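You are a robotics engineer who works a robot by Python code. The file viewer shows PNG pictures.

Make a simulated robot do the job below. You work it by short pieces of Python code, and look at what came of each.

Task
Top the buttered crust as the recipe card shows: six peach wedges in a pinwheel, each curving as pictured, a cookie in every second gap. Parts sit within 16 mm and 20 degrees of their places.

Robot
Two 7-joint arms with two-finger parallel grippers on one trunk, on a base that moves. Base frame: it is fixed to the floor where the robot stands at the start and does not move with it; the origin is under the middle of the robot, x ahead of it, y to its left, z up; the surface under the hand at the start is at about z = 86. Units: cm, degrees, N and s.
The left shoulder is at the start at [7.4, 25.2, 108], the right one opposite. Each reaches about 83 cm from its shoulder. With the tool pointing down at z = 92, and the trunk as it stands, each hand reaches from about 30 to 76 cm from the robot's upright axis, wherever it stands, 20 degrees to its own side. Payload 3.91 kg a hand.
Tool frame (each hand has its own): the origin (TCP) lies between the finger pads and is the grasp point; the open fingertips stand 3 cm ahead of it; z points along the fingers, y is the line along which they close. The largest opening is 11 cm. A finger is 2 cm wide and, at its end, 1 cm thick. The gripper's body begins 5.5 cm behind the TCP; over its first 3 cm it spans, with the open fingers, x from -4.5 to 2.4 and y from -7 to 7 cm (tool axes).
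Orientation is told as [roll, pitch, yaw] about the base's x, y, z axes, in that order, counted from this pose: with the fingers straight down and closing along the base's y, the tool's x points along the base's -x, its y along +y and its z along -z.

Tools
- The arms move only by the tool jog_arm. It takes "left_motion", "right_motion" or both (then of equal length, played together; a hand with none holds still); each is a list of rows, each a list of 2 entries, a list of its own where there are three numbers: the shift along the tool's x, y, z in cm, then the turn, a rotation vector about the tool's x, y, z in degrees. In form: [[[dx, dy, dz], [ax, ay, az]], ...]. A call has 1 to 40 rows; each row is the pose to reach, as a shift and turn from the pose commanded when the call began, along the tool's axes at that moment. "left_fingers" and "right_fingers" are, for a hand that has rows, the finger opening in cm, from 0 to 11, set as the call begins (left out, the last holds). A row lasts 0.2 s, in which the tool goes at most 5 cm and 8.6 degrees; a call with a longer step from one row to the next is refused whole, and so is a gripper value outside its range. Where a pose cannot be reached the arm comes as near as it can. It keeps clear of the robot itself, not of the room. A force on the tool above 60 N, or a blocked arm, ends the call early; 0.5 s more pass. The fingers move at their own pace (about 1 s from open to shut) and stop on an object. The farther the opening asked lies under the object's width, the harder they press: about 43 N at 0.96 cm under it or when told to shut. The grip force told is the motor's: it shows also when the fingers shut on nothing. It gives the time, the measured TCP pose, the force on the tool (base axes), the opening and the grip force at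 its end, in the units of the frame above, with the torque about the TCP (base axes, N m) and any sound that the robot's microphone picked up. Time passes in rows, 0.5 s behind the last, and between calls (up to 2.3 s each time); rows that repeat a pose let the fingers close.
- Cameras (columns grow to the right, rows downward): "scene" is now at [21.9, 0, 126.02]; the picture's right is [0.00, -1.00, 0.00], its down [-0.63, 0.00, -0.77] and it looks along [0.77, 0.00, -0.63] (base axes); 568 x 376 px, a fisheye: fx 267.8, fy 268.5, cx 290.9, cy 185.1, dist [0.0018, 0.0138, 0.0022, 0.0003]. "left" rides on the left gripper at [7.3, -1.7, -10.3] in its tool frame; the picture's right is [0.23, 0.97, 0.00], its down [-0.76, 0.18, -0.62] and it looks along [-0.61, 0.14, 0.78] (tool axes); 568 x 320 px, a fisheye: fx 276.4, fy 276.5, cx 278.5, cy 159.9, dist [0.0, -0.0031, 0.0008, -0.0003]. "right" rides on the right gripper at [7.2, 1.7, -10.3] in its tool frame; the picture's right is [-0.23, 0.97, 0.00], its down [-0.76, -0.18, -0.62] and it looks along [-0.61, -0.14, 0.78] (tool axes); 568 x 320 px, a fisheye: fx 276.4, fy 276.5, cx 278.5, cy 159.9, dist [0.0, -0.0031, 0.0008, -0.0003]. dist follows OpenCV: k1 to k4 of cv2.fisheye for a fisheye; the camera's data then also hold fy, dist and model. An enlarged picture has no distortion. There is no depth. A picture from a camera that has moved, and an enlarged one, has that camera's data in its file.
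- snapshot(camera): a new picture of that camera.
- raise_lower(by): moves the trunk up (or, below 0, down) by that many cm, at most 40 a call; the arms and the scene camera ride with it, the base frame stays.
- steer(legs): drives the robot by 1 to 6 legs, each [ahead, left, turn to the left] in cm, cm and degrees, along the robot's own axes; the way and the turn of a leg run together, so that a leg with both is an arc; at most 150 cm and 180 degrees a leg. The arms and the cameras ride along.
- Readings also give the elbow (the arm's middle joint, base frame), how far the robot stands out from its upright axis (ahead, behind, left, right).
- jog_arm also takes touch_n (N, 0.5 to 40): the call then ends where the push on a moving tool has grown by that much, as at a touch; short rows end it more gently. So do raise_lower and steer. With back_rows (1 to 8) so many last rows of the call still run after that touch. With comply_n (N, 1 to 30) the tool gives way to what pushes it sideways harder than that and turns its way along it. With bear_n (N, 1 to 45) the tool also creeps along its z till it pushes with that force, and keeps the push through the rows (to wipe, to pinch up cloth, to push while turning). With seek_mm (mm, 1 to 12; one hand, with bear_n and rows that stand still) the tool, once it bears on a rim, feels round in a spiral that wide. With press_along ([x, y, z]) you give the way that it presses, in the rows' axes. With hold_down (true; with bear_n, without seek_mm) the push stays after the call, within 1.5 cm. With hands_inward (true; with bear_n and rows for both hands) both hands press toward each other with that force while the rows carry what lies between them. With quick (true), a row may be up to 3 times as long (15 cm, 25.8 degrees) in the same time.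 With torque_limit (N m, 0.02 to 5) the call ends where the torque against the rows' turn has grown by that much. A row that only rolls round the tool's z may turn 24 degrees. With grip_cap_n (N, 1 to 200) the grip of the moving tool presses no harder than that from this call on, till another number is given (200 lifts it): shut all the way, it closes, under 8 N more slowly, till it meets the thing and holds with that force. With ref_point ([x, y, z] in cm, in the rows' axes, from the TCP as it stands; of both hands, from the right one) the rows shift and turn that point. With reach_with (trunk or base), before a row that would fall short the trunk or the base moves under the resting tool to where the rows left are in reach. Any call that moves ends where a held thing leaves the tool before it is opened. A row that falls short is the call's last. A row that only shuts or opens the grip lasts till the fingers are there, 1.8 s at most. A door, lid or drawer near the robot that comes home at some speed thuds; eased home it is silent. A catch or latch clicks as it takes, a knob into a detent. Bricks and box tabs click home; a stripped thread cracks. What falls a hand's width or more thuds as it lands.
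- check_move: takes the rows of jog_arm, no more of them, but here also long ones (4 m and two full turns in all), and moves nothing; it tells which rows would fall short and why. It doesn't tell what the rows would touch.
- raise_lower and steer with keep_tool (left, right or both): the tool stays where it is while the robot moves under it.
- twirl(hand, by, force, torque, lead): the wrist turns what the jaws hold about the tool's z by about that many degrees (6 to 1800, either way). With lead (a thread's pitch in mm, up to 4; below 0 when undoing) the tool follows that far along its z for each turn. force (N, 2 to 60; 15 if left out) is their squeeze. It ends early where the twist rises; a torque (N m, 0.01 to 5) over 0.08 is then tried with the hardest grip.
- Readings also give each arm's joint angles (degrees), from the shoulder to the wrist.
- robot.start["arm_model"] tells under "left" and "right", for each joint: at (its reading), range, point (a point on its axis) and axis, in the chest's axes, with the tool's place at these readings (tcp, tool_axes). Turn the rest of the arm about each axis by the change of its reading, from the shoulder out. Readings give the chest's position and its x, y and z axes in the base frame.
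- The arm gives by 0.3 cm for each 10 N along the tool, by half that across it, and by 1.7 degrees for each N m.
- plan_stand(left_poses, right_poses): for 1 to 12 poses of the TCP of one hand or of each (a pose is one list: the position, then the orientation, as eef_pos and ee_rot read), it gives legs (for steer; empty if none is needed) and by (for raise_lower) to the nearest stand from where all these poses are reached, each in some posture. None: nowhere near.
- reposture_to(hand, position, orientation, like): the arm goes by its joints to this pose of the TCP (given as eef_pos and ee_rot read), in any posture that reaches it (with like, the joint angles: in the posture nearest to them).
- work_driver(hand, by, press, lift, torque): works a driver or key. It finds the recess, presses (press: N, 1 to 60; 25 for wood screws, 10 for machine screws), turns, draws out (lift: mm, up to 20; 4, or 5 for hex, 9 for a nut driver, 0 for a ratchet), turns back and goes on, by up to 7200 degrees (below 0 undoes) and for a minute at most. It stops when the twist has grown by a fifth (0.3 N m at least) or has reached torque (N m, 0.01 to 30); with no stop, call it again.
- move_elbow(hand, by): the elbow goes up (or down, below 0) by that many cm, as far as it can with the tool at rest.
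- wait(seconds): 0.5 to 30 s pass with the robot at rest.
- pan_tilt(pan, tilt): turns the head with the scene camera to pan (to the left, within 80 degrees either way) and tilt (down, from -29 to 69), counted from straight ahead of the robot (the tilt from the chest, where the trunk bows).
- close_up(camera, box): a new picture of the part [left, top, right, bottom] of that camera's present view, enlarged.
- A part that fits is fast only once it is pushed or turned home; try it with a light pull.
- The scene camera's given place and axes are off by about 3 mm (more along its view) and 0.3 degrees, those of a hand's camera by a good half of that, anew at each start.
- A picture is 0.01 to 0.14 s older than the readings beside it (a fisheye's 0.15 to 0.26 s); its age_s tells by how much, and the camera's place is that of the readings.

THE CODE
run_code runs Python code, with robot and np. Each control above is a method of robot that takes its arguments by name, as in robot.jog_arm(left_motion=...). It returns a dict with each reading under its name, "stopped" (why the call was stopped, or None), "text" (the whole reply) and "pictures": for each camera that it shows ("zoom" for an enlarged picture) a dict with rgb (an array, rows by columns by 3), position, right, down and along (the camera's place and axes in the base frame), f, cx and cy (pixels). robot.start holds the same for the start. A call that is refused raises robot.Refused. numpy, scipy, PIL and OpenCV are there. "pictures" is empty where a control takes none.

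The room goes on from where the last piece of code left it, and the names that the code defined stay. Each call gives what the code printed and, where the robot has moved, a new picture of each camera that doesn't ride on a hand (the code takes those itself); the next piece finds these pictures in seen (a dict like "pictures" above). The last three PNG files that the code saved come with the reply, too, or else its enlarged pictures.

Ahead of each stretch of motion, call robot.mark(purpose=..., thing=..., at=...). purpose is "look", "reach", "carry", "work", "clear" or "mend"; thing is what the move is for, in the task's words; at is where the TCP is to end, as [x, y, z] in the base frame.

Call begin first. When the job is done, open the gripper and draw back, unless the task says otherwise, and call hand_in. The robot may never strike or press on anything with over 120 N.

Request:
begin()

```text
The code runs in /workdir/runs/start0.
t: 0.0
left_eef_pos: [34.61, 11.88, 112.03]
left_ee_rot: [0.0, -0.1, 0.0]
left_force: [-0.3, 0.8, -0.1]
left_wrist_torque: [0.0, -0.03, 0.0]
left_grip_width: 11.02
left_gripper_force: 0.1
left_joint angles: [139.4, 31.5, -65.0, 118.6, 122.2, -110.8, 96.7]
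left_elbow: [35.29, 40.2, 118.62]
right_eef_pos: [39.73, -17.18, 114.26]
right_ee_rot: [0.0, 0.0, -0.1]
right_force: [-0.6, -0.1, -1.1]
right_wrist_torque: [0.0, 0.0, -0.06]
right_grip_width: 10.99
right_gripper_force: 0.0
right_joint angles: [141.5, 38.1, -68.0, 109.8, -60.6, 115.2, -98.4]
right_elbow: [33.16, -43.89, 119.03]
trunk travel left (down, up): [-34.4, 17.0]
robot x, y, heading: [-0.38, -0.03, -0.4]
stands out: [44.5, 30.8, 47.5, 50.8]
chest position: [5.71, -0.04, 109.08]
chest axes: [[0.856, 0.0, -0.5169], [0.0, 1.0, 0.0], [0.5169, 0.0, 0.856]]
head pan, tilt: [0.0, 39.4]
at 0 s; pictures: scene
```

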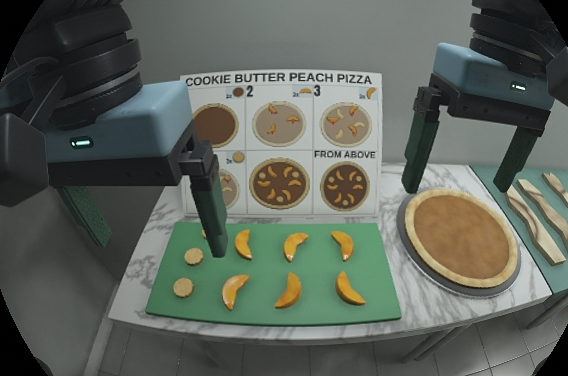

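```python
from PIL import Image
import cv2
print(robot.start.keys())
print(robot.start['arm_model'])
def save(p,name):
    Image.fromarray(np.asarray(p['rgb']).astype(np.uint8)).save(name)
r=robot.close_up(camera='scene',box=[170,60,400,225]); card=r['pictures']['zoom']; save(card,'card.png')
print(r['text']); print({k:(v if k!='rgb' else v.shape) for k,v in card.items()})
r=robot.close_up(camera='scene',box=[310,145,385,220]); card2=r['pictures']['zoom']; save(card2,'card2.png')
r=robot.close_up(camera='scene',box=[135,205,410,335]); board=r['pictures']['zoom']; save(board,'board.png')
```

```text
dict_keys(['stopped', 'text', 't', 'left_eef_pos', 'left_ee_rot', 'left_force', 'left_wrist_torque', 'left_grip_width', 'left_gripper_force', 'left_joint angles', 'left_elbow', 'right_eef_pos', 'right_ee_rot', 'right_force', 'right_wrist_torque', 'right_grip_width', 'right_gripper_force', 'right_joint angles', 'right_elbow', 'trunk travel left (down, up)', 'robot x, y, heading', 'stands out', 'chest position', 'chest axes', 'head pan, tilt', 'pictures', 'arm_model'])
{'left': {'at': [139.39, 31.45, -64.96, 118.59, 122.16, -110.79, 96.73], 'range': [[-66.0, 170.0], [-23.0, 147.0], [-147.0, 147.0], [2.0, 144.0], [-164.0, 164.0], [-115.0, 115.0], [-172.0, 172.0]], 'point': [[2.0, 18.2, 0.0], [2.0, 25.2, 0.0], [7.54, 30.41, 6.47], [20.44, 40.25, 23.46], [19.15, 31.39, 28.5], [13.35, 11.99, 33.67], [16.2, 11.99, 28.96]], 'axis': [[0.0, -1.0, 0.0], [-0.7592, 0.0, 0.6509], [-0.5552, -0.5218, -0.6477], [0.8316, -0.3611, -0.422], [0.2777, 0.9284, -0.2471], [-0.8498, 0.1174, -0.5138], [-0.5173, 0.0002, 0.8558]], 'slides': [False, False, False, False, False, False, False], 'tcp': [23.18, 11.99, 17.41], 'tool_axes': [[-0.8558, 0.0002, -0.5173], [0.0003, 1.0, -0.0001], [0.5173, -0.0002, -0.8558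]]}, 'right': {'at': [141.53, 38.15, -67.99, 109.83, -60.55, 115.16, -98.37], 'range': [[-66.0, 170.0], [-23.0, 147.0], [-147.0, 147.0], [2.0, 144.0], [-164.0, 164.0], [-115.0, 115.0], [-172.0, 172.0]], 'point': [[2.0, -18.2, 0.0], [2.0, -25.2, 0.0], [6.88, -31.37, 6.15], [18.47, -43.57, 22.54], [18.86, -35.77, 29.22], [16.63, -17.06, 38.24], [19.47, -17.06, 33.54]], 'axis': [[0.0, -1.0, 0.0], [0.783, 0.0, -0.6221], [0.4892, -0.6177, 0.6158], [-0.8699, -0.2947, 0.3955], [-0.1069, 0.8954, 0.4322], [-0.8469, 0.1456, -0.5113], [0.5169, 0.0001, -0.8561]], 'slides': [False, False, False, False, False, False, False], 'tcp': [26.45, -17.06, 21.98], 'tool_axes': [[-0.8561, 0.0001, -0.5169], [0.0, 1.0, 0.0001], [0.5169, 0.0001, -0.8561]]}}
2.14 times; it has an f, cx and cy of its own
{'position': array([ 21.9 ,   0.  , 126.02]), 'right': array([ 0., -1.,  0.]), 'down': array([-0.6341,  0.    , -0.7733]), 'along': array([ 0.7733,  0.    , -0.6341]), 'f': 572.3, 'cx': 300.4, 'cy': 393.0, 'age_s': 0.219, 'rgb': (568, 568, 3)}
at 0 s; pictures: card.png, card2.png, board.png
```

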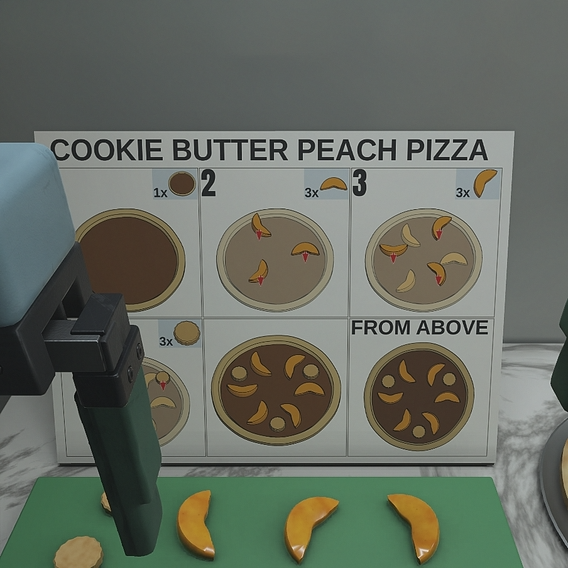

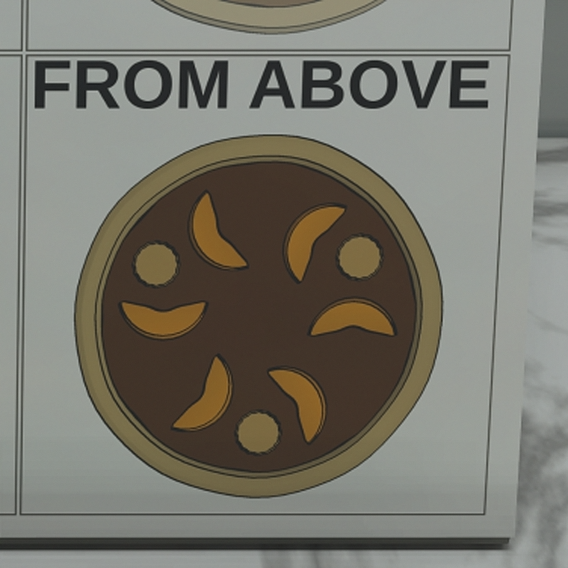

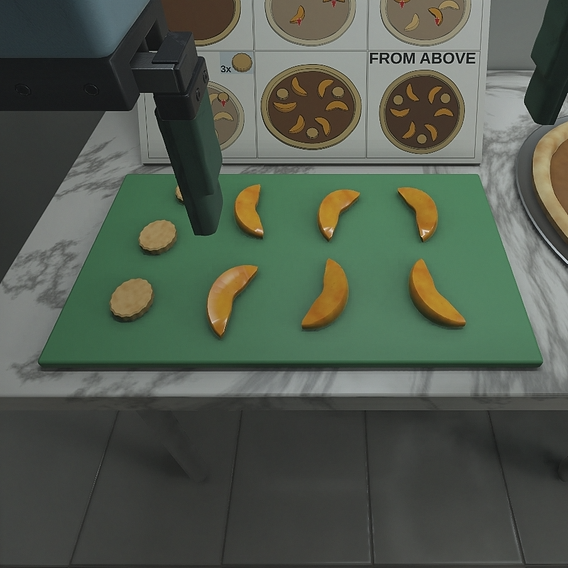

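```python
r=robot.close_up(camera='scene',box=[245,80,385,155]); save(r['pictures']['zoom'],'a.png')
r=robot.snapshot(camera='left'); L0=r['pictures']['left']; save(L0,'l.png')
r=robot.snapshot(camera='right'); R0=r['pictures']['right']; save(R0,'r.png')
for p in (L0,R0,robot.start['pictures']['scene']): print({k:(v if k!='rgb' else v.shape) for k,v in p.items()})
```

```text
{'position': array([ 27.3 ,  10.35, 122.37]), 'right': array([-2.261e-01,  9.741e-01, -2.000e-04]), 'down': array([0.7614, 0.1769, 0.6236]), 'along': array([ 0.6075,  0.1409, -0.7817]), 'f': 276.4, 'cx': 278.5, 'cy': 159.9, 'fy': 276.5, 'dist': array([ 0.    , -0.0031,  0.0008, -0.0003]), 'model': 'fisheye', 'age_s': 0.233, 'rgb': (320, 568, 3)}
{'position': array([ 32.59, -15.4 , 124.32]), 'right': array([0.2276, 0.9737, 0.    ]), 'down': array([ 0.7609, -0.1779,  0.624 ]), 'along': array([ 0.6076, -0.142 , -0.7814]), 'f': 276.4, 'cx': 278.5, 'cy': 159.9, 'fy': 276.5, 'dist': array([ 0.    , -0.0031,  0.0008, -0.0003]), 'model': 'fisheye', 'age_s': 0.176, 'rgb': (320, 568, 3)}
{'position': array([ 21.9 ,   0.  , 126.02]), 'right': array([ 0., -1.,  0.]), 'down': array([-0.6341,  0.    , -0.7733]), 'along': array([ 0.7733,  0.    , -0.6341]), 'f': 267.8, 'cx': 290.9, 'cy': 185.1, 'fy': 268.5, 'dist': array([0.0018, 0.0138, 0.0022, 0.0003]), 'model': 'fisheye', 'age_s': 0.219, 'rgb': (376, 568, 3)}
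at 0 s; pictures: a.png, l.png, r.png
```

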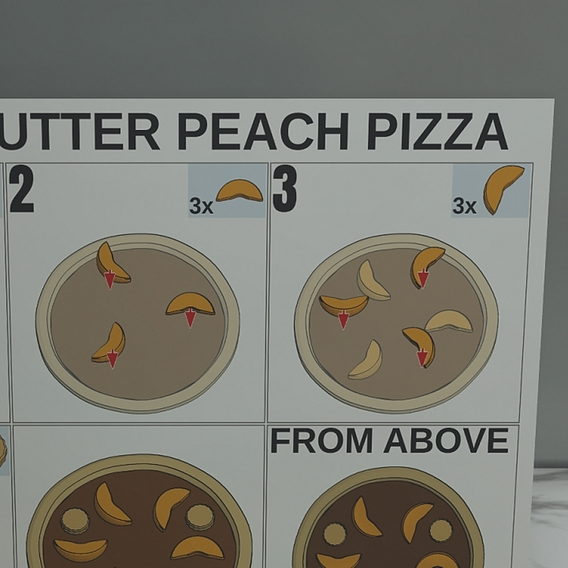

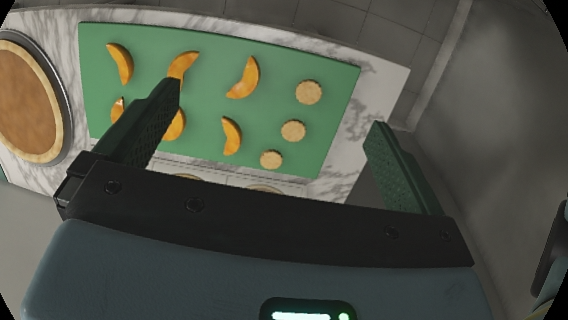

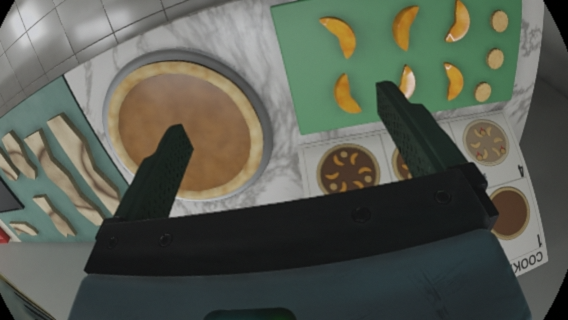

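```python
from scipy.spatial.transform import Rotation as Rot
from scipy.optimize import least_squares
from scipy import ndimage as ndi
def proj(p,P):
    P=np.asarray(P,float); d=P-p['position']
    x=d@p['right']; y=d@p['down']; z=d@p['along']
    fy=p.get('fy',p['f'])
    if p.get('model')=='fisheye':
        r=np.hypot(x,y); th=np.arctan2(r,z); k=p['dist']
        td=th*(1+k[0]*th**2+k[1]*th**4+k[2]*th**6+k[3]*th**8); s=td/np.maximum(r,1e-9)
        return np.stack([p['cx']+p['f']*x*s,p['cy']+fy*y*s],-1)
    return np.stack([p['cx']+p['f']*x/z,p['cy']+fy*y/z],-1)
def ray(p,uv):
    uv=np.asarray(uv,float); a=(uv[...,0]-p['cx'])/p['f']; b=(uv[...,1]-p['cy'])/p.get('fy',p['f'])
    if p.get('model')=='fisheye':
        td=np.hypot(a,b); th=td.copy(); k=p['dist']
        for _ in range(30): th=td/(1+k[0]*th**2+k[1]*th**4+k[2]*th**6+k[3]*th**8)
        s=np.sin(th)/np.maximum(td,1e-9); x,y,z=a*s,b*s,np.cos(th)
    else: x,y,z=a,b,np.ones_like(a)
    d=x[...,None]*p['right']+y[...,None]*p['down']+z[...,None]*p['along']
    return d/np.linalg.norm(d,axis=-1,keepdims=True)
def onz(p,uv,z):
    d=ray(p,uv); t=(z-p['position'][2])/d[...,2]; return p['position']+d*t[...,None]
def tri(obs):
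    A=np.zeros((3,3)); b=np.zeros(3)
    for p,uv in obs:
        d=ray(p,uv); M=np.eye(3)-np.outer(d,d); A+=M; b+=M@p['position']
    X=np.linalg.solve(A,b); return X,[np.round(proj(p,X)-uv,1) for p,uv in obs]
def ortho(p,z,x0,x1,y0,y1,s=20):
    # up = +x, left = +y
    xs=x1-np.arange(int((x1-x0)*s))/s; ys=y1-np.arange(int((y1-y0)*s))/s
    X,Y=np.meshgrid(xs,ys,indexing='ij'); uv=proj(p,np.stack([X,Y,np.full_like(X,z)],-1)).astype(np.float32)
    return cv2.remap(np.asarray(p['rgb']).astype(np.uint8),uv[...,0],uv[...,1],cv2.INTER_CUBIC)
def zoom(cam,box): return robot.close_up(camera=cam,box=[int(b) for b in box])['pictures']['zoom']
S0=robot.start['pictures']['scene']
Sb1=zoom('scene',[160,210,270,320]); Sb2=zoom('scene',[265,210,375,320]); Sc=zoom('scene',[392,172,528,308])
Lb1=zoom('left',[205,45,335,175]); Lb2=zoom('left',[85,25,215,155])
Rb1=zoom('right',[400,0,520,120]); Rb2=zoom('right',[310,0,430,120]); Rc=zoom('right',[95,38,280,223])
def strip(ps,name): Image.fromarray(np.hstack([np.asarray(p['rgb'] if isinstance(p,dict) else p).astype(np.uint8) for p in ps])).save(name)
strip([Sb1,Lb1,Rb1],'a.png'); strip([Sb2,Lb2,Rb2],'b.png'); strip([Sc,Rc],'c.png')
```

```text
at 0 s; pictures: a.png, b.png, c.png
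```

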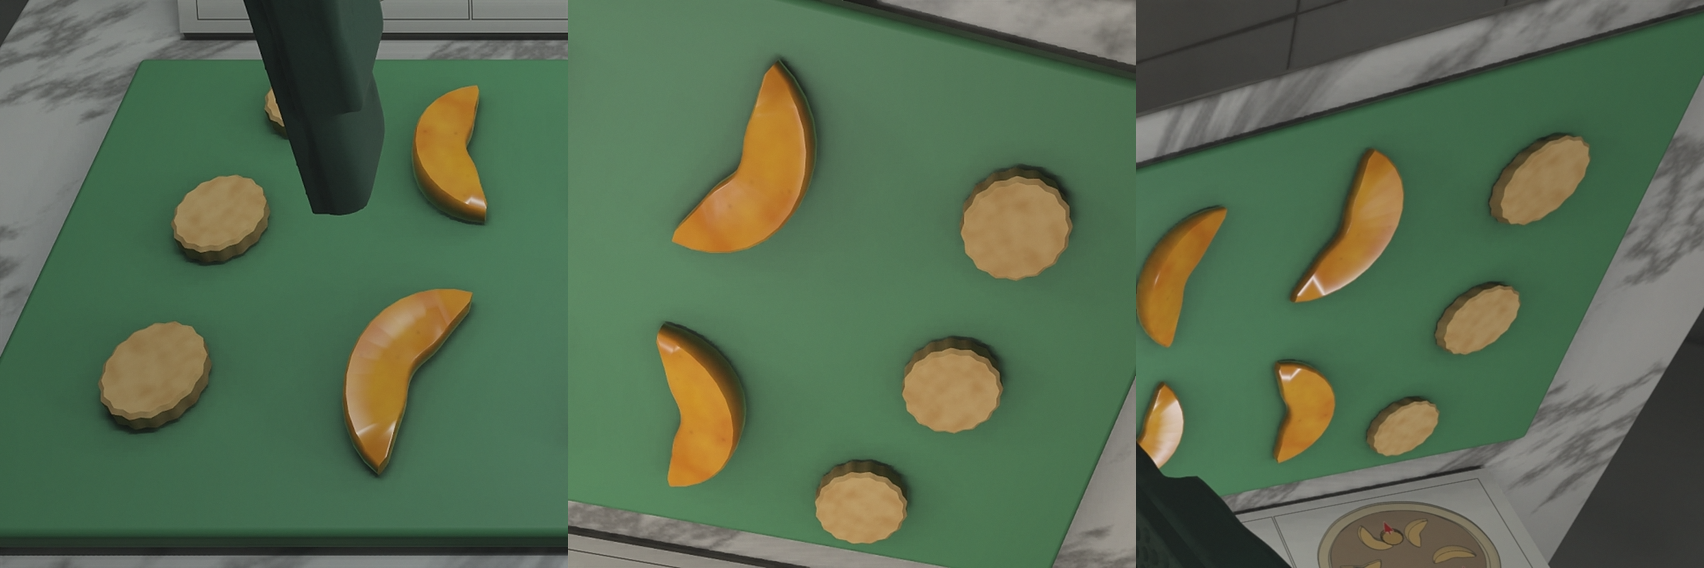

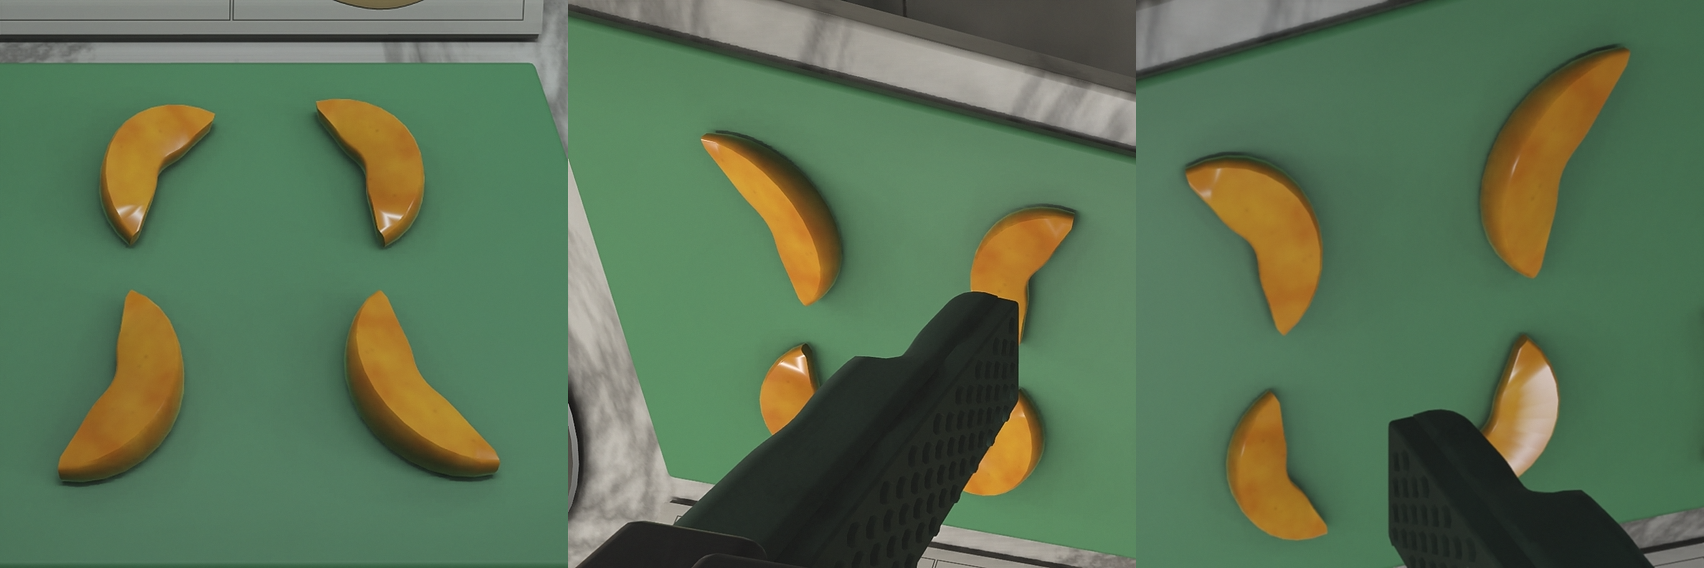

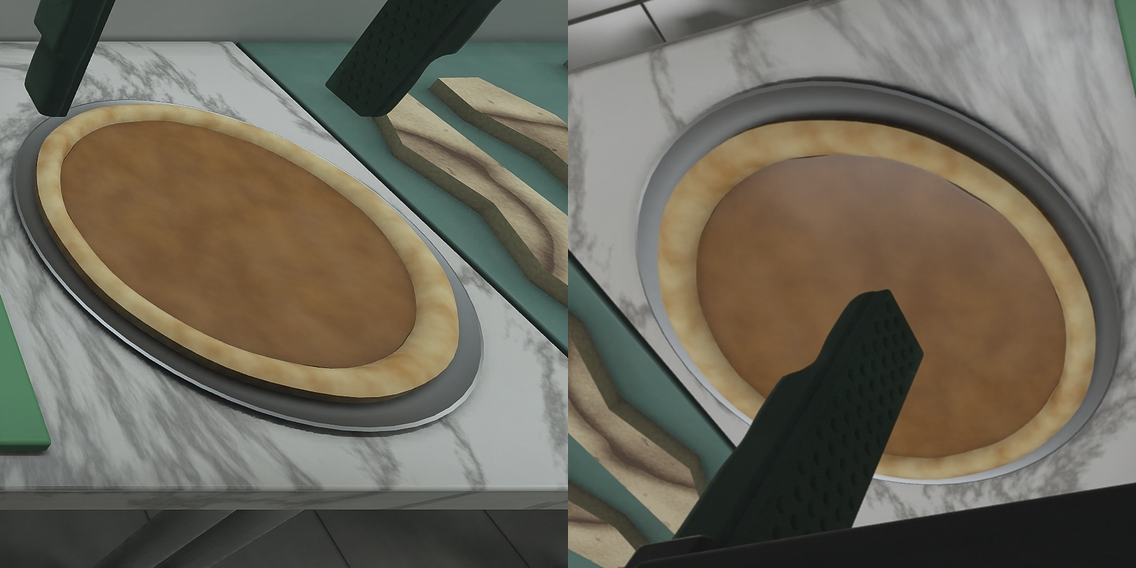

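```python
def T(name,obs):
    X,e=tri([(p,np.array(uv,float)) for p,uv in obs]); print(name,X.round(2),e); return X
T('cookie1',[(Sb1,(155,370)),(Lb1,(1016-568,229)),(Rb1,(1541-1136,180))])
T('cookie2',[(Sb1,(221,214)),(Lb1,(952-568,391)),(Rb1,(1479-1136,319))])
T('cookie3',[(Lb1,(861-568,508)),(Rb1,(1405-1136,428))])
T('A near tip',[(Sb1,(380,466)),(Lb1,(776-568,66)),(Rb1,(1374-1136,151))])
T('A far tip',[(Sb1,(472,294)),(Lb1,(673-568,241)),(Rb1,(1294-1136,301))])
T('A notch',[(Sb1,(409,372)),(Lb1,(741-568,171)),(Rb1,(1347-1136,228))])
T('D near tip',[(Sb1,(485,210)),(Lb1,(659-568,337)),(Rb1,(1279-1136,367))])
T('D far tip',[(Sb1,(478,86)),(Lb1,(669-568,485)),(Rb1,(1279-1136,461))])
T('C near tip',[(Sb2,(499,461)),(Lb2,(702-568,141)),(Rb2,(1186-1136,174))])
T('C far tip',[(Sb2,(381,291)),(Lb2,(807-568,305)),(Rb2,(1284-1136,334))])
T('B near tip',[(Sb2,(59,467)),(Lb2,(1074-568,217)),(Rb2,(1629-1136,52))])
T('B far tip',[(Sb2,(131,291)),(Rb2,(1535-1136,278))])
T('board far right',[(Sb2,(535,64)),(Lb2,(669-568,476))])
T('board far left',[(Sb1,(141,60)),(Rb1,(1527-1136,436))])
strip([ortho(S0,87,28,62,-48,25,16)],'a.png')
strip([ortho(R0,87,28,62,-48,25,16)],'b.png')
strip([ortho(L0,87,28,62,-48,25,16)],'c.png')
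```

```text
cookie1 [41.82 17.87 87.84] [array([-4.7,  2.4]), array([-3.6, -0.3]), array([-0.9,  1.7])]
cookie2 [48.33 17.45 87.91] [array([-3.7,  0.3]), array([-2.6, -1.6]), array([-0.9,  1.2])]
cookie3 [54.39 15.44 88.03] [array([ 0. , -0.5]), array([0.1, 0.2])]
A near tip [38.56  9.28 87.73] [array([-4.6,  2.9]), array([-3.8,  2.9]), array([-1.2, -0. ])]
A far tip [44.87  6.92 87.8 ] [array([-1.6,  0.8]), array([-1.3,  0.9]), array([-0.5, -0. ])]
A notch [41.78  8.76 87.97] [array([-2.5, -0.1]), array([-1.8, -2.4]), array([-0.6,  1.4])]
D near tip [48.57  6.84 87.85] [array([-1.1,  0.3]), array([-0.9, -0.5]), array([-0.2,  0.5])]
D far tip [54.87  7.89 88.14] [array([-1.7, -0.8]), array([-1. , -0.6]), array([-0.7, -0.1])]
C near tip [ 39.57 -11.6   88.01] [array([2.3, 2.1]), array([1.3, 3.1]), array([ 0.7, -1.6])]
C far tip [45.63 -8.76 87.97] [array([-0.1,  1. ]), array([0. , 2.4]), array([-0.6, -1.9])]
B near tip [39.36  2.46 87.84] [array([-2.4,  5.2]), array([-1.9,  5.3]), array([-0.7, -2.5])]
B far tip [45.74  0.15 87.96] [array([-0.7, -1.3]), array([-0.9, -1.2])]
board far right [ 56.66 -17.14  87.85] [array([ 0.1, -1.2]), array([ 0.4, -0.9])]
board far left [56.92 23.65 87.64] [array([-0.6, -1.8]), array([-1. , -1.1])]
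at 0 s; pictures: a.png, b.png, c.png
```

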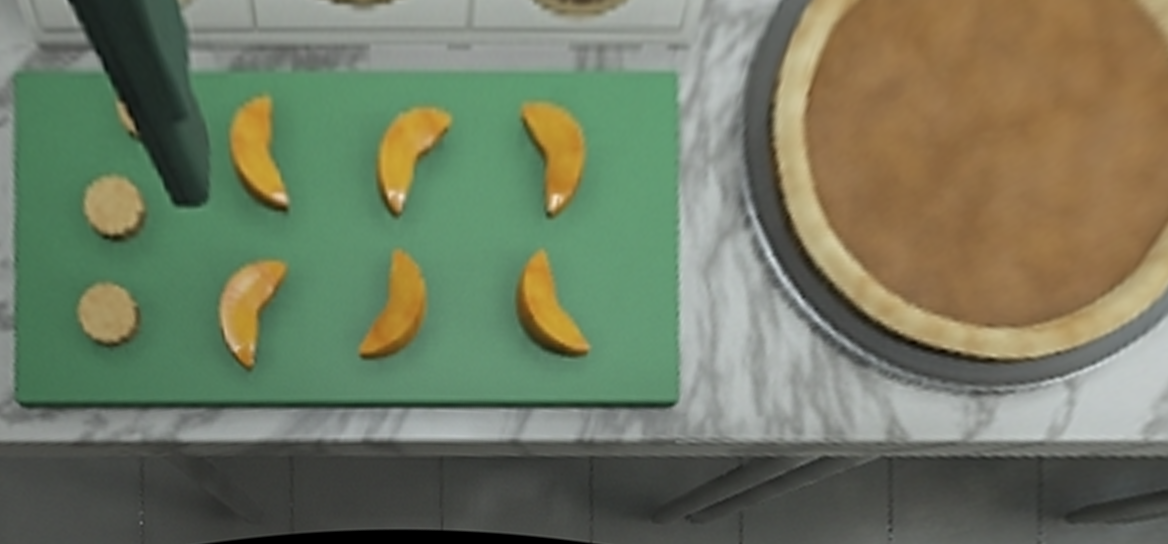

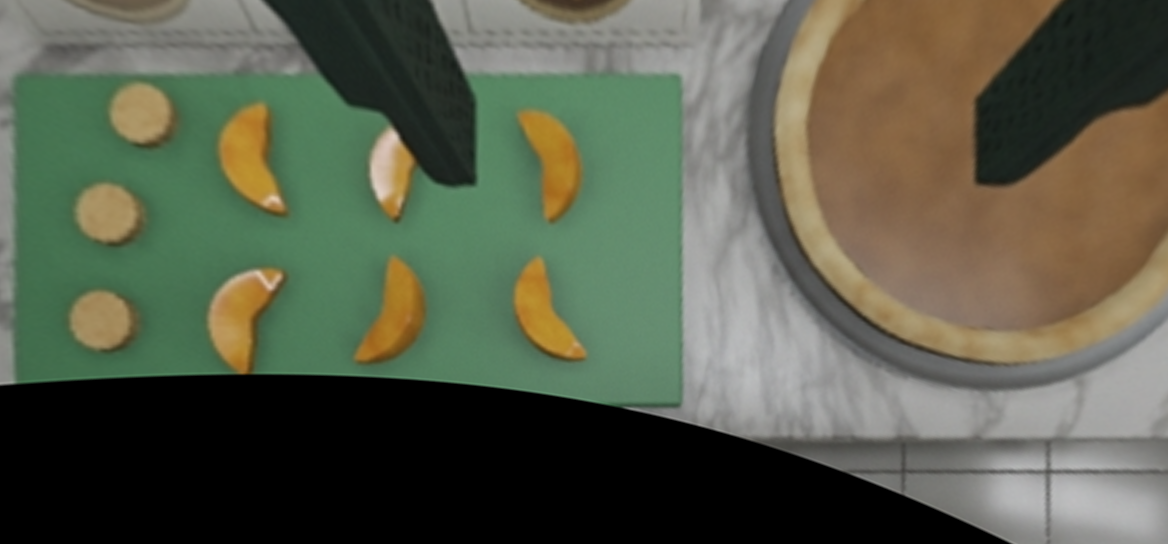

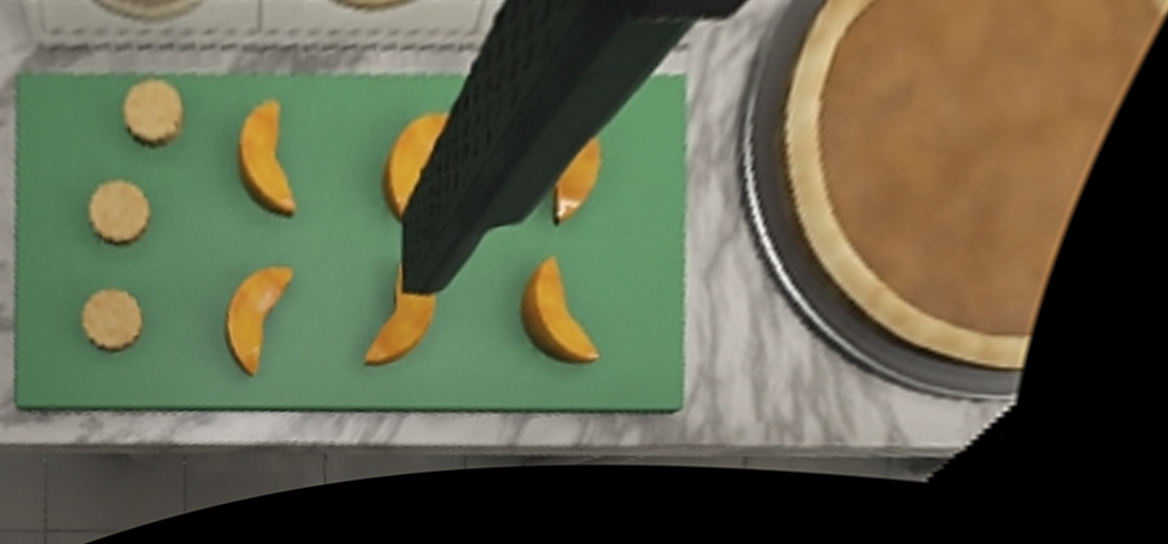

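```python
Rcard=zoom('right',[400,100,568,290])
Rcard2=zoom('right',[285,95,405,215])
Scard=zoom('scene',[300,140,400,240])
strip([card,Rcard],'a.png'); strip([Scard,Rcard2],'b.png')
Lc=zoom('left',[0,10,160,170]); Lb3=zoom('left',[290,50,420,200])
strip([Lc,Lb3],'c.png')
```

```text
at 0 s; pictures: a.png, b.png, c.png
```

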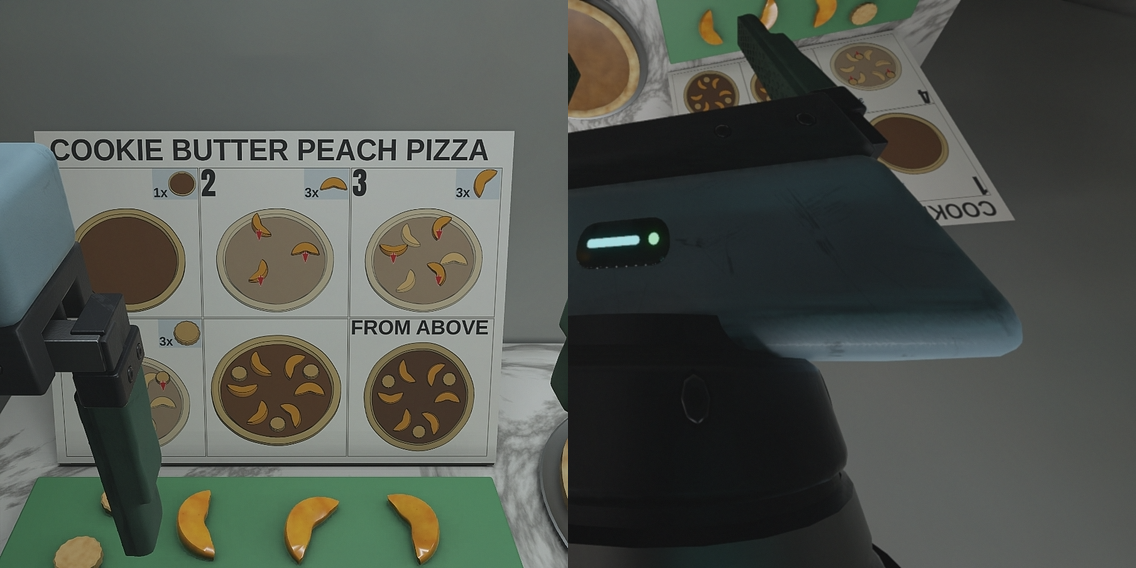

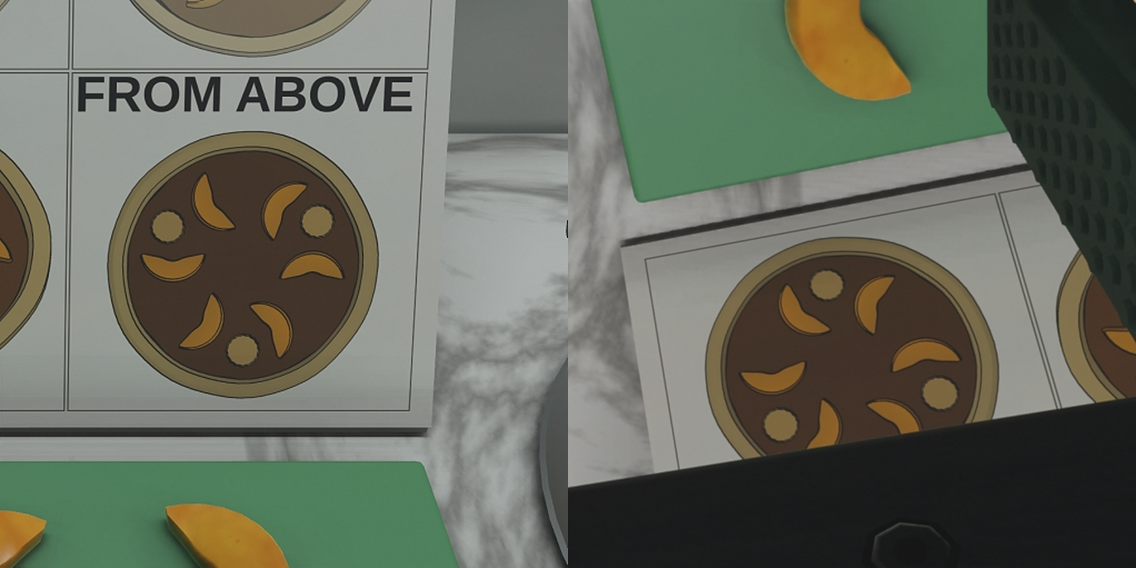

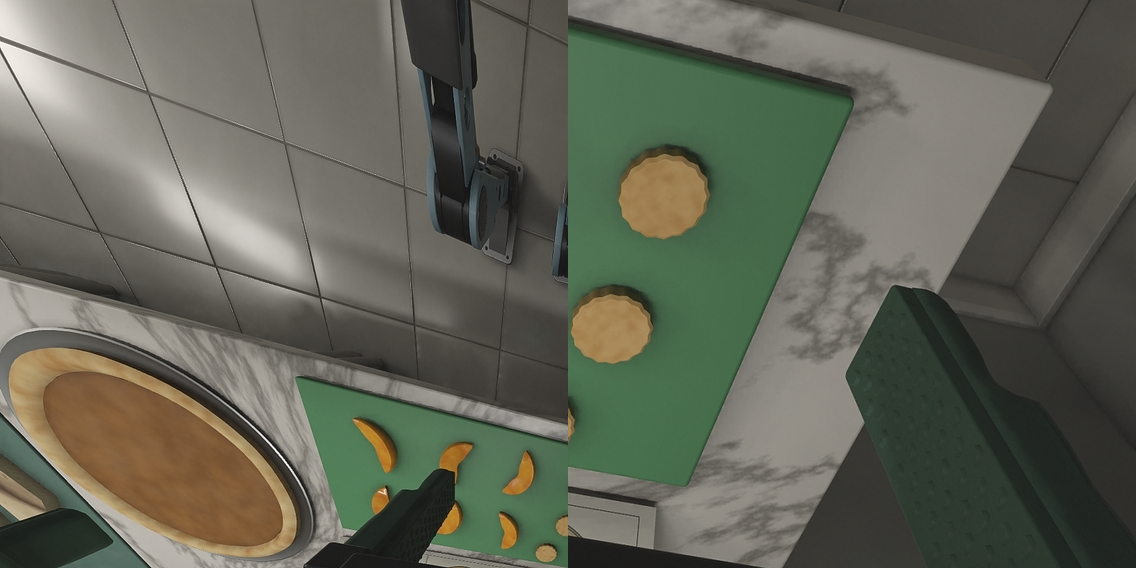

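```python
TL=T('card TL',[(card,(34,131)),(Rcard,(1014-568,220))])
BL=T('card BL',[(Sb1,(180,34)),(Rb1,(1481-1136,467)),(Lb3,(657-568,506))])
BR=T('card BR',[(Scard,(430,427)),(Rcard2,(621-568,245))])
T('card cookie',[(Scard,(242.5,350)),(Rcard2,(827-568,285))])
T('card cookie',[(Scard,(317,221)),(Rcard2,(781-568,425))])
T('board FR',[(Scard,(423,461)),(Rcard2,(636-568,203)),(Lb2,(668-568,477))])
T('board FL',[(Sb1,(141,59.5)),(Rb1,(1527-1136,436)),(Lb3,(688-568,486))])
T('board NL',[(board,(37,362)),(Lb3,(855-568,98))])
T('board NR',[(board,(543,362)),(Lc,(296,377))])
# card as rectangle in the scene view
cs=[(34,131),(515,131),(496,463),(56,463)]
d=[ray(card,np.array(c,float)) for c in cs]
u=np.cross(np.cross(d[0],d[1]),np.cross(d[3],d[2])); u/=np.linalg.norm(u); u*=-np.sign(u[1])
v=np.cross(np.cross(d[0],d[3]),np.cross(d[1],d[2])); v/=np.linalg.norm(v); v*=np.sign(v[2])
print(u,v,u@v,(TL-BL)/np.linalg.norm(TL-BL))
s=50
A,B=np.meshgrid(np.arange(-15*s,0)/s,np.arange(15*s,0,-1)/s)
P=BR+A[...,None]*u+B[...,None]*v
uv=proj(card2,P).astype(np.float32)
rect=cv2.remap(np.asarray(card2['rgb']).astype(np.uint8),uv[...,0],uv[...,1],cv2.INTER_CUBIC)
strip([rect],'a.png')
strip([ortho(p,87.6,35,70,-54,-19,16) for p in (Sc,Rc,Lc)],'b.png')
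```

```text
card TL [ 74.38  22.96 112.35] [array([-0.4, -1.8]), array([-1.2, -1.3])]
card BL [59.95 23.3  86.1 ] [array([-1.4, -0.5]), array([-0.1,  0.7]), array([-0.7, -1.5])]
card BR [ 59.7  -18.47  86.47] [array([0.1, 0.2]), array([0.2, 0.1])]
card cookie [ 61.3  -11.11  89.11] [array([-0.6, -1.3]), array([-0.8, -1.2])]
card cookie [ 63.87 -13.78  93.38] [array([-0.7, -1.5]), array([-0.9, -1.5])]
board FR [ 57.15 -17.45  87.45] [array([ 3.4, -1.9]), array([ 0.8, -2. ]), array([2.2, 0.4])]
board FL [57.2  23.99 87.31] [array([-3.8, -0.9]), array([-1.6, -0.2]), array([-2. , -0.4])]
board NL [36.8  24.22 86.71] [array([-2. ,  2.1]), array([-3.7,  3.6])]
board NR [ 36.45 -17.06  87.67] [array([-0.2,  1.9]), array([-0.5,  1.2])]
[ 9.91360974e-17 -1.00000000e+00  1.69842679e-17] [ 0.50602003 -0.0022574   0.86251877] 0.002257400007178103 [ 0.48175984 -0.01150333  0.87622778]
at 0 s; pictures: a.png, b.png
```

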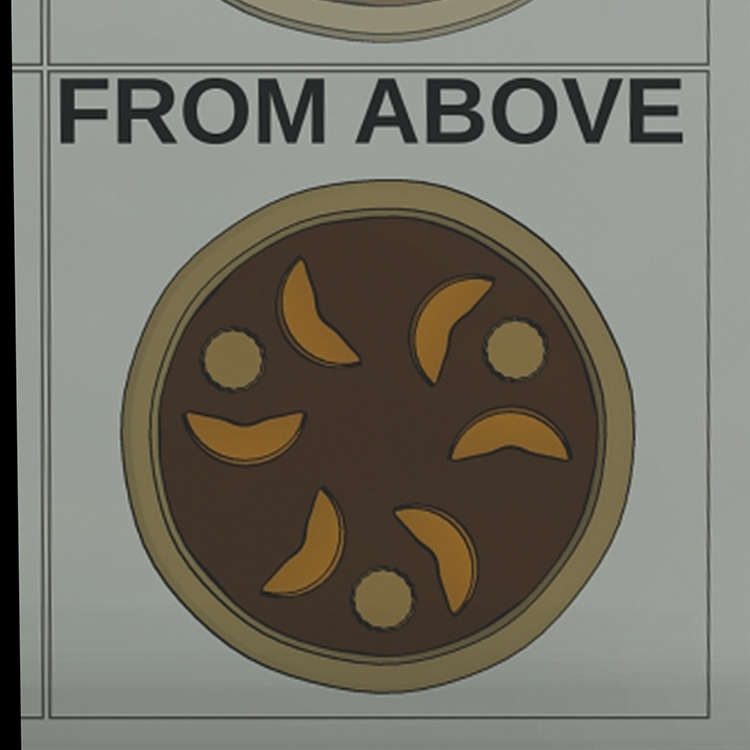

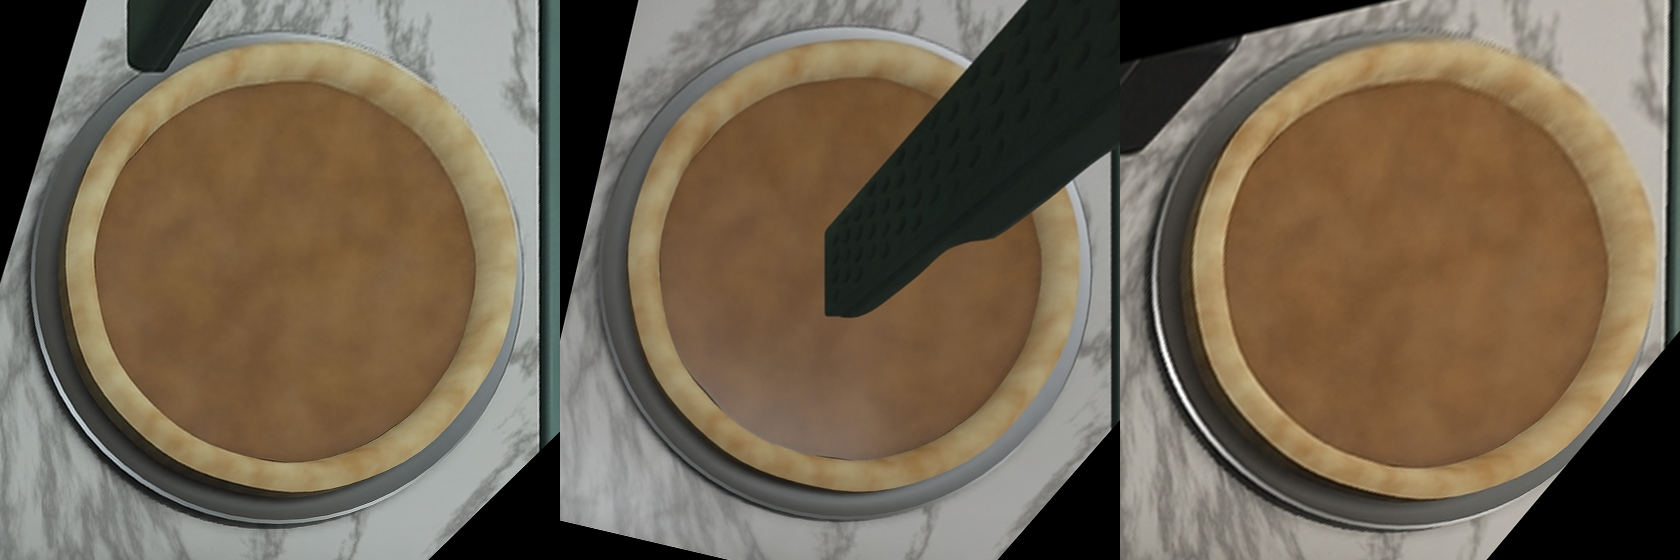

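```python
T('E near',[(Sb2,(131,236)),(Rb2,(1525-1136,341))]); print('E far',onz(Sb2,np.array([214.,114]),87.9))
T('F near',[(Sb2,(384,236)),(Rb2,(1274-1136,394)),(Lb2,(803-568,350))]); T('F far',[(Sb2,(316,102)),(Rb2,(1327-1136,533))])
print('wall foot',onz(S0,np.array([[100.,365],[112,330]]),0), onz(Lb3,np.array([[1000-568,305.],[1120-568,130]]),0))
R0m=np.diag([-1.,1,-1])
def Rtool(rpy): return Rot.from_euler('xyz',rpy,degrees=True).as_matrix()@R0m
def rows_for(p0,rpy0,poses):
    Ra=Rtool(rpy0); out=[]
    for p,rpy in poses:
        out.append([list(map(float,Ra.T@(np.array(p,float)-p0))),list(map(float,Rot.from_matrix(Ra.T@Rtool(rpy)).as_rotvec(degrees=True)))])
    return out
st=robot.start
C=np.array([53.1,-37.1])
def tgt(th,r): a=np.radians(th-90); return C+r*np.array([np.cos(a),np.sin(a)])
pick={'A':(42.1,9.2,-20),'B':(42.2,0.2,-20),'C':(42.1,-9.1,25),'D':(51.5,8.6,10),'E':(51.8,-0.3,-29),'F':(51.8,-9.7,15),'k1':(41.8,17.9,0),'k2':(48.3,17.5,0),'k3':(54.4,15.4,0)}
plan=[('E',0,-90),('D',120,30),('B',240,-30),('A',60,-30),('C',180,90),('F',300,30),('k3',32,0),('k2',152,30),('k1',272,0)]
p0=np.array(st['right_eef_pos']); r0=st['right_ee_rot']
for n,th,yw in plan:
    x,y,ya=pick[n]; t=tgt(th,7.3 if len(n)==1 else 8.9)
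    poses=[([x,y,97],[0,0,ya]),([x,y,90.3],[0,0,ya]),([x,y,97],[0,0,ya]),([*t,97],[0,0,yw]),([*t,91],[0,0,yw])]
    r=robot.check_move(right_motion=rows_for(p0,r0,poses)); print(n,th,t.round(1),r['text'])
```

```text
E near [48.13  0.13 87.72] [array([-0., -0.]), array([-0. , -0.1])]
E far [53.81414536 -3.24939996 87.9       ]
F near [47.88 -9.26 87.99] [array([0.8, 1.4]), array([ 0.2, -0.8]), array([0.2, 1.8])]
F far [54.54 -7.49 87.85] [array([-0.5, -0.9]), array([-0.6, -0.8])]
wall foot [[ 3.53115369e+01  9.46252333e+01  1.42108547e-14]
 [ 5.57382759e+01  9.40642236e+01 -1.42108547e-14]] [[84.09916054 93.90066815  0.        ]
 [55.16902501 95.4644133   0.        ]]
E 0 [ 53.1 -44.4] every row is in reach
D 120 [ 59.4 -33.4] right hand would fall short: row 4, 5 (row 4: joint 7 at its end (1 is at the shoulder); short by 2.3 cm and 1.0 degrees; another posture of the arm reaches the last pose; with reach_with the robot looks for a place from which the rows are in reach)
B 240 [ 46.8 -33.4] every row is in reach
A 60 [ 59.4 -40.8] right hand would fall short: row 1, 3 (row 1: the arm would meet the other arm; short by 2.6 cm and 2.0 degrees; another posture of the arm reaches the last pose; with reach_with the robot looks for a place from which the rows are in reach)
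C 180 [ 53.1 -29.8] right hand would fall short: row 4, 5 (row 4: joint 6, 7 at its end (1 is at the shoulder); short by 10.7 cm and 30.0 degrees; another posture of the arm reaches the last pose; with reach_with the robot looks for a place from which the rows are in reach)
F 300 [ 46.8 -40.8] right hand would fall short: row 4, 5 (row 4: joint 7 at its end (1 is at the shoulder); short by 1.0 cm and 0.0 degrees; another posture of the arm reaches the last pose; with reach_with the robot looks for a place from which the rows are in reach)
k3 32 [ 57.8 -44.6] right hand would fall short: row 1, 2, 3 (row 1: the arm would meet the robot's body; short by 4.7 cm and 0.0 degrees; another posture of the arm reaches the last pose; with reach_with the robot looks for a place from which the rows are in reach)
k2 152 [ 57.3 -29.2] right hand would fall short: row 1, 2, 3 (row 1: the arm would meet the robot's body; short by 4.4 cm and 0.0 degrees; another posture of the arm reaches the last pose; with reach_with the robot looks for a place from which the rows are in reach)
k1 272 [ 44.2 -37.4] right hand would fall short: row 1, 2, 3, 4 (row 1: the arm would meet the other arm; short by 14.5 cm and 0.0 degrees; another posture of the arm reaches the last pose; with reach_with the robot looks for a place from which the rows are in reach)
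at 0 s; pictures: scene
```

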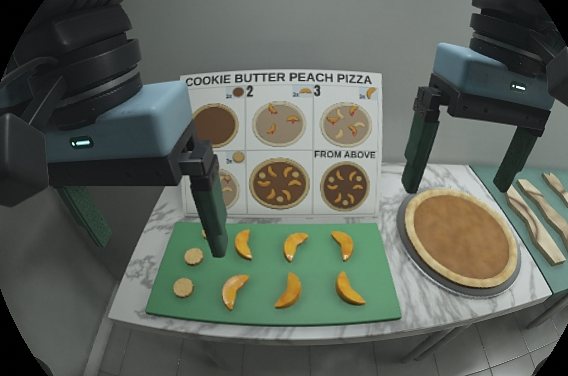

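```python
import re
def chk(hand,poses,stt=None):
    stt=stt or st
    r=robot.check_move(**{hand+'_motion':rows_for(np.array(stt[hand+'_eef_pos']),stt[hand+'_ee_rot'],poses)}); return r['text']
def short(t): return 'OK' if 'every row' in t else re.sub(r'\(1 is at the shoulder\)|; with reach_with.*|hand would fall short','',t)
for n in ['k1','k2','k3','A','D']:
    x,y,ya=pick[n]
    for yw in (-30,0,30,60,90):
        print(n,yw,short(chk('right',[([50,-10,96],[0,0,yw/2]),([x,y,94],[0,0,yw]),([x,y,90.3],[0,0,yw])])))
for th in (0,60,120,180,240,300):
    t=tgt(th,7.3)
    for yw in (20,-30,-90,-150):
        print(th,yw,short(chk('right',[([50,-10,96],[0,0,yw/3]),([*t,96],[0,0,yw]),([*t,91],[0,0,yw])])))
for th in (32,152,272):
    t=tgt(th,8.9)
    for yw in (0,-45,-90):
        print('left',th,yw,short(chk('left',[([50,10,96],[0,0,yw/3]),([*t,96],[0,0,yw]),([*t,91],[0,0,yw])])))
```

```text
k1 -30 right : row 2, 3 (row 2: the arm would meet the robot's body; short by 2.5 cm and 1.0 degrees; no clear posture reaches the last pose from here; it does with the base 0.0 cm ahead and 10.0 to the left; it does with the tool turned by [7.0, 13.0, 0.0] degrees about the base axes
k1 0 right : row 2, 3 (row 2: the arm would meet the robot's body; short by 2.3 cm and 0.0 degrees; no clear posture reaches the last pose from here; it does with the base 0.0 cm ahead and 10.0 to the left; it does with the tool turned by [11.0, 11.0, 0.0] degrees about the base axes
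k1 30 right : row 2, 3 (row 2: the arm would meet the robot's body; short by 2.5 cm and 1.0 degrees; the last pose is in reach with the trunk moved by 10.0 cm
k1 60 right : row 2, 3 (row 2: the arm would meet the robot's body; short by 2.3 cm and 2.0 degrees; no clear posture reaches the last pose from here; it does with the base 0.0 cm ahead and 10.0 to the left; it does with the tool turned by [7.0, 13.0, 0.0] degrees about the base axes
k1 90 right : row 2, 3 (row 2: joint 7 at its end ; short by 4.8 cm and 8.0 degrees; the last pose is in reach with the trunk moved by 10.0 cm
k2 -30 right : row 2, 3 (row 2: the arm would meet the robot's body; short by 3.4 cm and 2.0 degrees; no clear posture reaches the last pose from here; it does with the base 7.1 cm ahead and 7.1 to the left; it does with the tool turned by [14.0, 4.0, 0.0] degrees about the base axes
k2 0 right : row 2, 3 (row 2: the arm would meet the robot's body; short by 3.4 cm and 0.0 degrees; no clear posture reaches the last pose from here; it does with the base 7.1 cm ahead and 7.1 to the left; it does with the tool turned by [11.0, 11.0, 0.0] degrees about the base axes
k2 30 right : row 2, 3 (row 2: the arm would meet the robot's body; short by 3.3 cm and 2.0 degrees; no clear posture reaches the last pose from here; it does with the base 7.1 cm ahead and 7.1 to the left; it does with the tool turned by [13.0, 8.0, 0.0] degrees about the base axes
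k2 60 right : row 2, 3 (row 2: the arm would meet the robot's body; short by 3.1 cm and 3.0 degrees; no clear posture reaches the last pose from here; it does with the base 7.1 cm ahead and 7.1 to the left; it does with the tool turned by [14.0, 4.0, 0.0] degrees about the base axes
k2 90 right : row 2, 3 (row 2: joint 7 at its end ; short by 10.6 cm and 17.0 degrees; no clear posture reaches the last pose from here; it does with the base 7.1 cm ahead and 7.1 to the left; it does with the tool turned by [11.0, 11.0, 0.0] degrees about the base axes
k3 -30 right : row 2, 3 (row 2: the arm would meet the robot's body; short by 3.3 cm and 2.0 degrees; no clear posture reaches the last pose from here; it does with the base 10.0 cm ahead and 0.0 to the left; it does with the tool turned by [13.0, -7.0, 0.0] degrees about the base axes
k3 0 right : row 2, 3 (row 2: the arm would meet the robot's body; short by 3.3 cm and 0.0 degrees; no clear posture reaches the last pose from here; it does with the base 10.0 cm ahead and 0.0 to the left; it does with the tool turned by [15.0, 0.0, 0.0] degrees about the base axes
k3 30 right : row 2, 3 (row 2: the arm would meet the robot's body; short by 3.3 cm and 2.0 degrees; no clear posture reaches the last pose from here; it does with the base 10.0 cm ahead and 0.0 to the left; it does with the tool turned by [14.0, -4.0, 0.0] degrees about the base axes
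k3 60 right : row 2, 3 (row 2: the arm would meet the robot's body; short by 3.3 cm and 4.0 degrees; no clear posture reaches the last pose from here; it does with the base 10.0 cm ahead and 0.0 to the left; it does with the tool turned by [13.0, -7.0, 0.0] degrees about the base axes
k3 90 right : row 2, 3 (row 2: joint 7 at its end ; short by 13.5 cm and 23.0 degrees; no clear posture reaches the last pose from here; it does with the base 10.0 cm ahead and 0.0 to the left; it does with the tool turned by [15.0, 0.0, 0.0] degrees about the base axes
A -30 OK
A 0 OK
A 30 OK
A 60 OK
A 90 right : row 2, 3 (row 2: joint 7 at its end ; short by 2.8 cm and 6.0 degrees; another posture of the arm reaches the last pose
D -30 OK
D 0 OK
D 30 OK
D 60 OK
D 90 right : row 2, 3 (row 2: joint 7 at its end ; short by 8.6 cm and 21.0 degrees; another posture of the arm reaches the last pose
0 20 right : row 2, 3 (row 2: joint 7 at its end ; short by 1.1 cm and 1.0 degrees; another posture of the arm reaches the last pose
0 -30 OK
0 -90 OK
0 -150 OK
60 20 right : row 2, 3 (row 2: joint 7 at its end ; short by 2.1 cm and 1.0 degrees; another posture of the arm reaches the last pose
60 -30 OK
60 -90 OK
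60 -150 OK
120 20 OK
120 -30 OK
120 -90 OK
120 -150 OK
180 20 OK
180 -30 OK
180 -90 OK
180 -150 OK
240 20 OK
240 -30 OK
240 -90 OK
240 -150 OK
300 20 OK
300 -30 OK
300 -90 OK
300 -150 OK
left 32 0 left : row 2, 3 (row 2: the arm would meet the robot's body; short by 32.1 cm and 0.0 degrees; no clear posture reaches the last pose from here; it does with the base 0.0 cm ahead and -45.0 to the left
left 32 -45 left : row 2, 3 (row 2: the arm would meet the robot's body; short by 32.1 cm and 18.0 degrees; no clear posture reaches the last pose from here; it does with the base 0.0 cm ahead and -45.0 to the left
left 32 -90 left : row 2, 3 (row 2: the arm would meet the robot's body; short by 32.1 cm and 35.0 degrees; no clear posture reaches the last pose from here; it does with the base 0.0 cm ahead and -45.0 to the left
left 152 0 left : row 2, 3 (row 2: the arm would meet the robot's body; short by 17.4 cm and 0.0 degrees; no clear posture reaches the last pose from here; it does with the base 14.1 cm ahead and -14.1 to the left and the trunk moved by 15.0
left 152 -45 left : row 2, 3 (row 2: the arm would meet the robot's body; short by 17.4 cm and 13.0 degrees; no clear posture reaches the last pose from here; it does with the base 14.1 cm ahead and -14.1 to the left and the trunk moved by 15.0
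left 152 -90 left : row 2, 3 (row 2: the arm would meet the robot's body; short by 17.4 cm and 27.0 degrees; no clear posture reaches the last pose from here; it does with the base 14.1 cm ahead and -14.1 to the left and the trunk moved by 15.0
left 272 0 left : row 2, 3 (row 2: the arm would meet the robot's body; short by 22.6 cm and 0.0 degrees; no clear posture reaches the last pose from here; it does with the base 0.0 cm ahead and -30.0 to the left
left 272 -45 left : row 2, 3 (row 2: the arm would meet the robot's body; short by 22.6 cm and 14.0 degrees; no clear posture reaches the last pose from here; it does with the base 0.0 cm ahead and -30.0 to the left
left 272 -90 left : row 2, 3 (row 2: the arm would meet the robot's body; short by 22.4 cm and 28.0 degrees; no clear posture reaches the last pose from here; it does with the base 0.0 cm ahead and -30.0 to the left
at 0 s; pictures: scene
```

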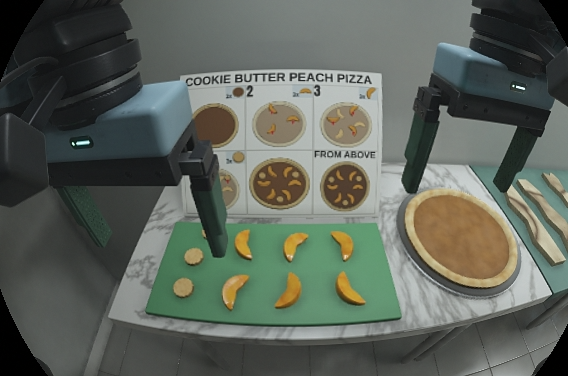

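```python
seq=[('B',-20,240,-30),('E',-31,0,-90),('C',-155,120,-150),('F',-165,300,-150),('D',-170,180,-90),('A',-20,60,-30),('k3',-30,32,-58),('k2',-30,152,-28),('k1',-30,272,-88)]
for sh in (7,9):
  print('shift',sh)
  for n,ya,th,yw in seq:
    x,y,_=pick[n]; y-=sh; t=tgt(th,7.3 if len(n)==1 else 8.9)-[0,sh]
    poses=[([48,-18,100],[0,0,ya/2]),([48,-15,97],[0,0,ya]),([x,y,94],[0,0,ya]),([x,y,90.3],[0,0,ya]),([x,y,94],[0,0,ya]),([*t,97],[0,0,yw]),([*t,90.5],[0,0,yw])]
    print(n,th,short(chk('right',poses)))
poses=[[*pick[n][:2],90.3,0,0,ya] for n,ya,th,yw in seq if n in('k1','k2','k3','C','D')]+[[*map(float,tgt(th,8.9)),90.6,0,0,yw] for n,ya,th,yw in seq if th in (0,60,32,120,300,272)]
print(robot.plan_stand(right_poses=poses)['text'])
```

```text
shift 7
B 240 OK
E 0 OK
C 120 OK
F 300 OK
D 180 OK
A 60 OK
k3 32 OK
k2 152 OK
k1 272 OK
shift 9
B 240 OK
E 0 OK
C 120 OK
F 300 OK
D 180 OK
A 60 OK
k3 32 OK
k2 152 OK
k1 272 OK
legs: [[0.0, 0.0, 30.0]]
by: -10.0
at 0 s; pictures: scene
```

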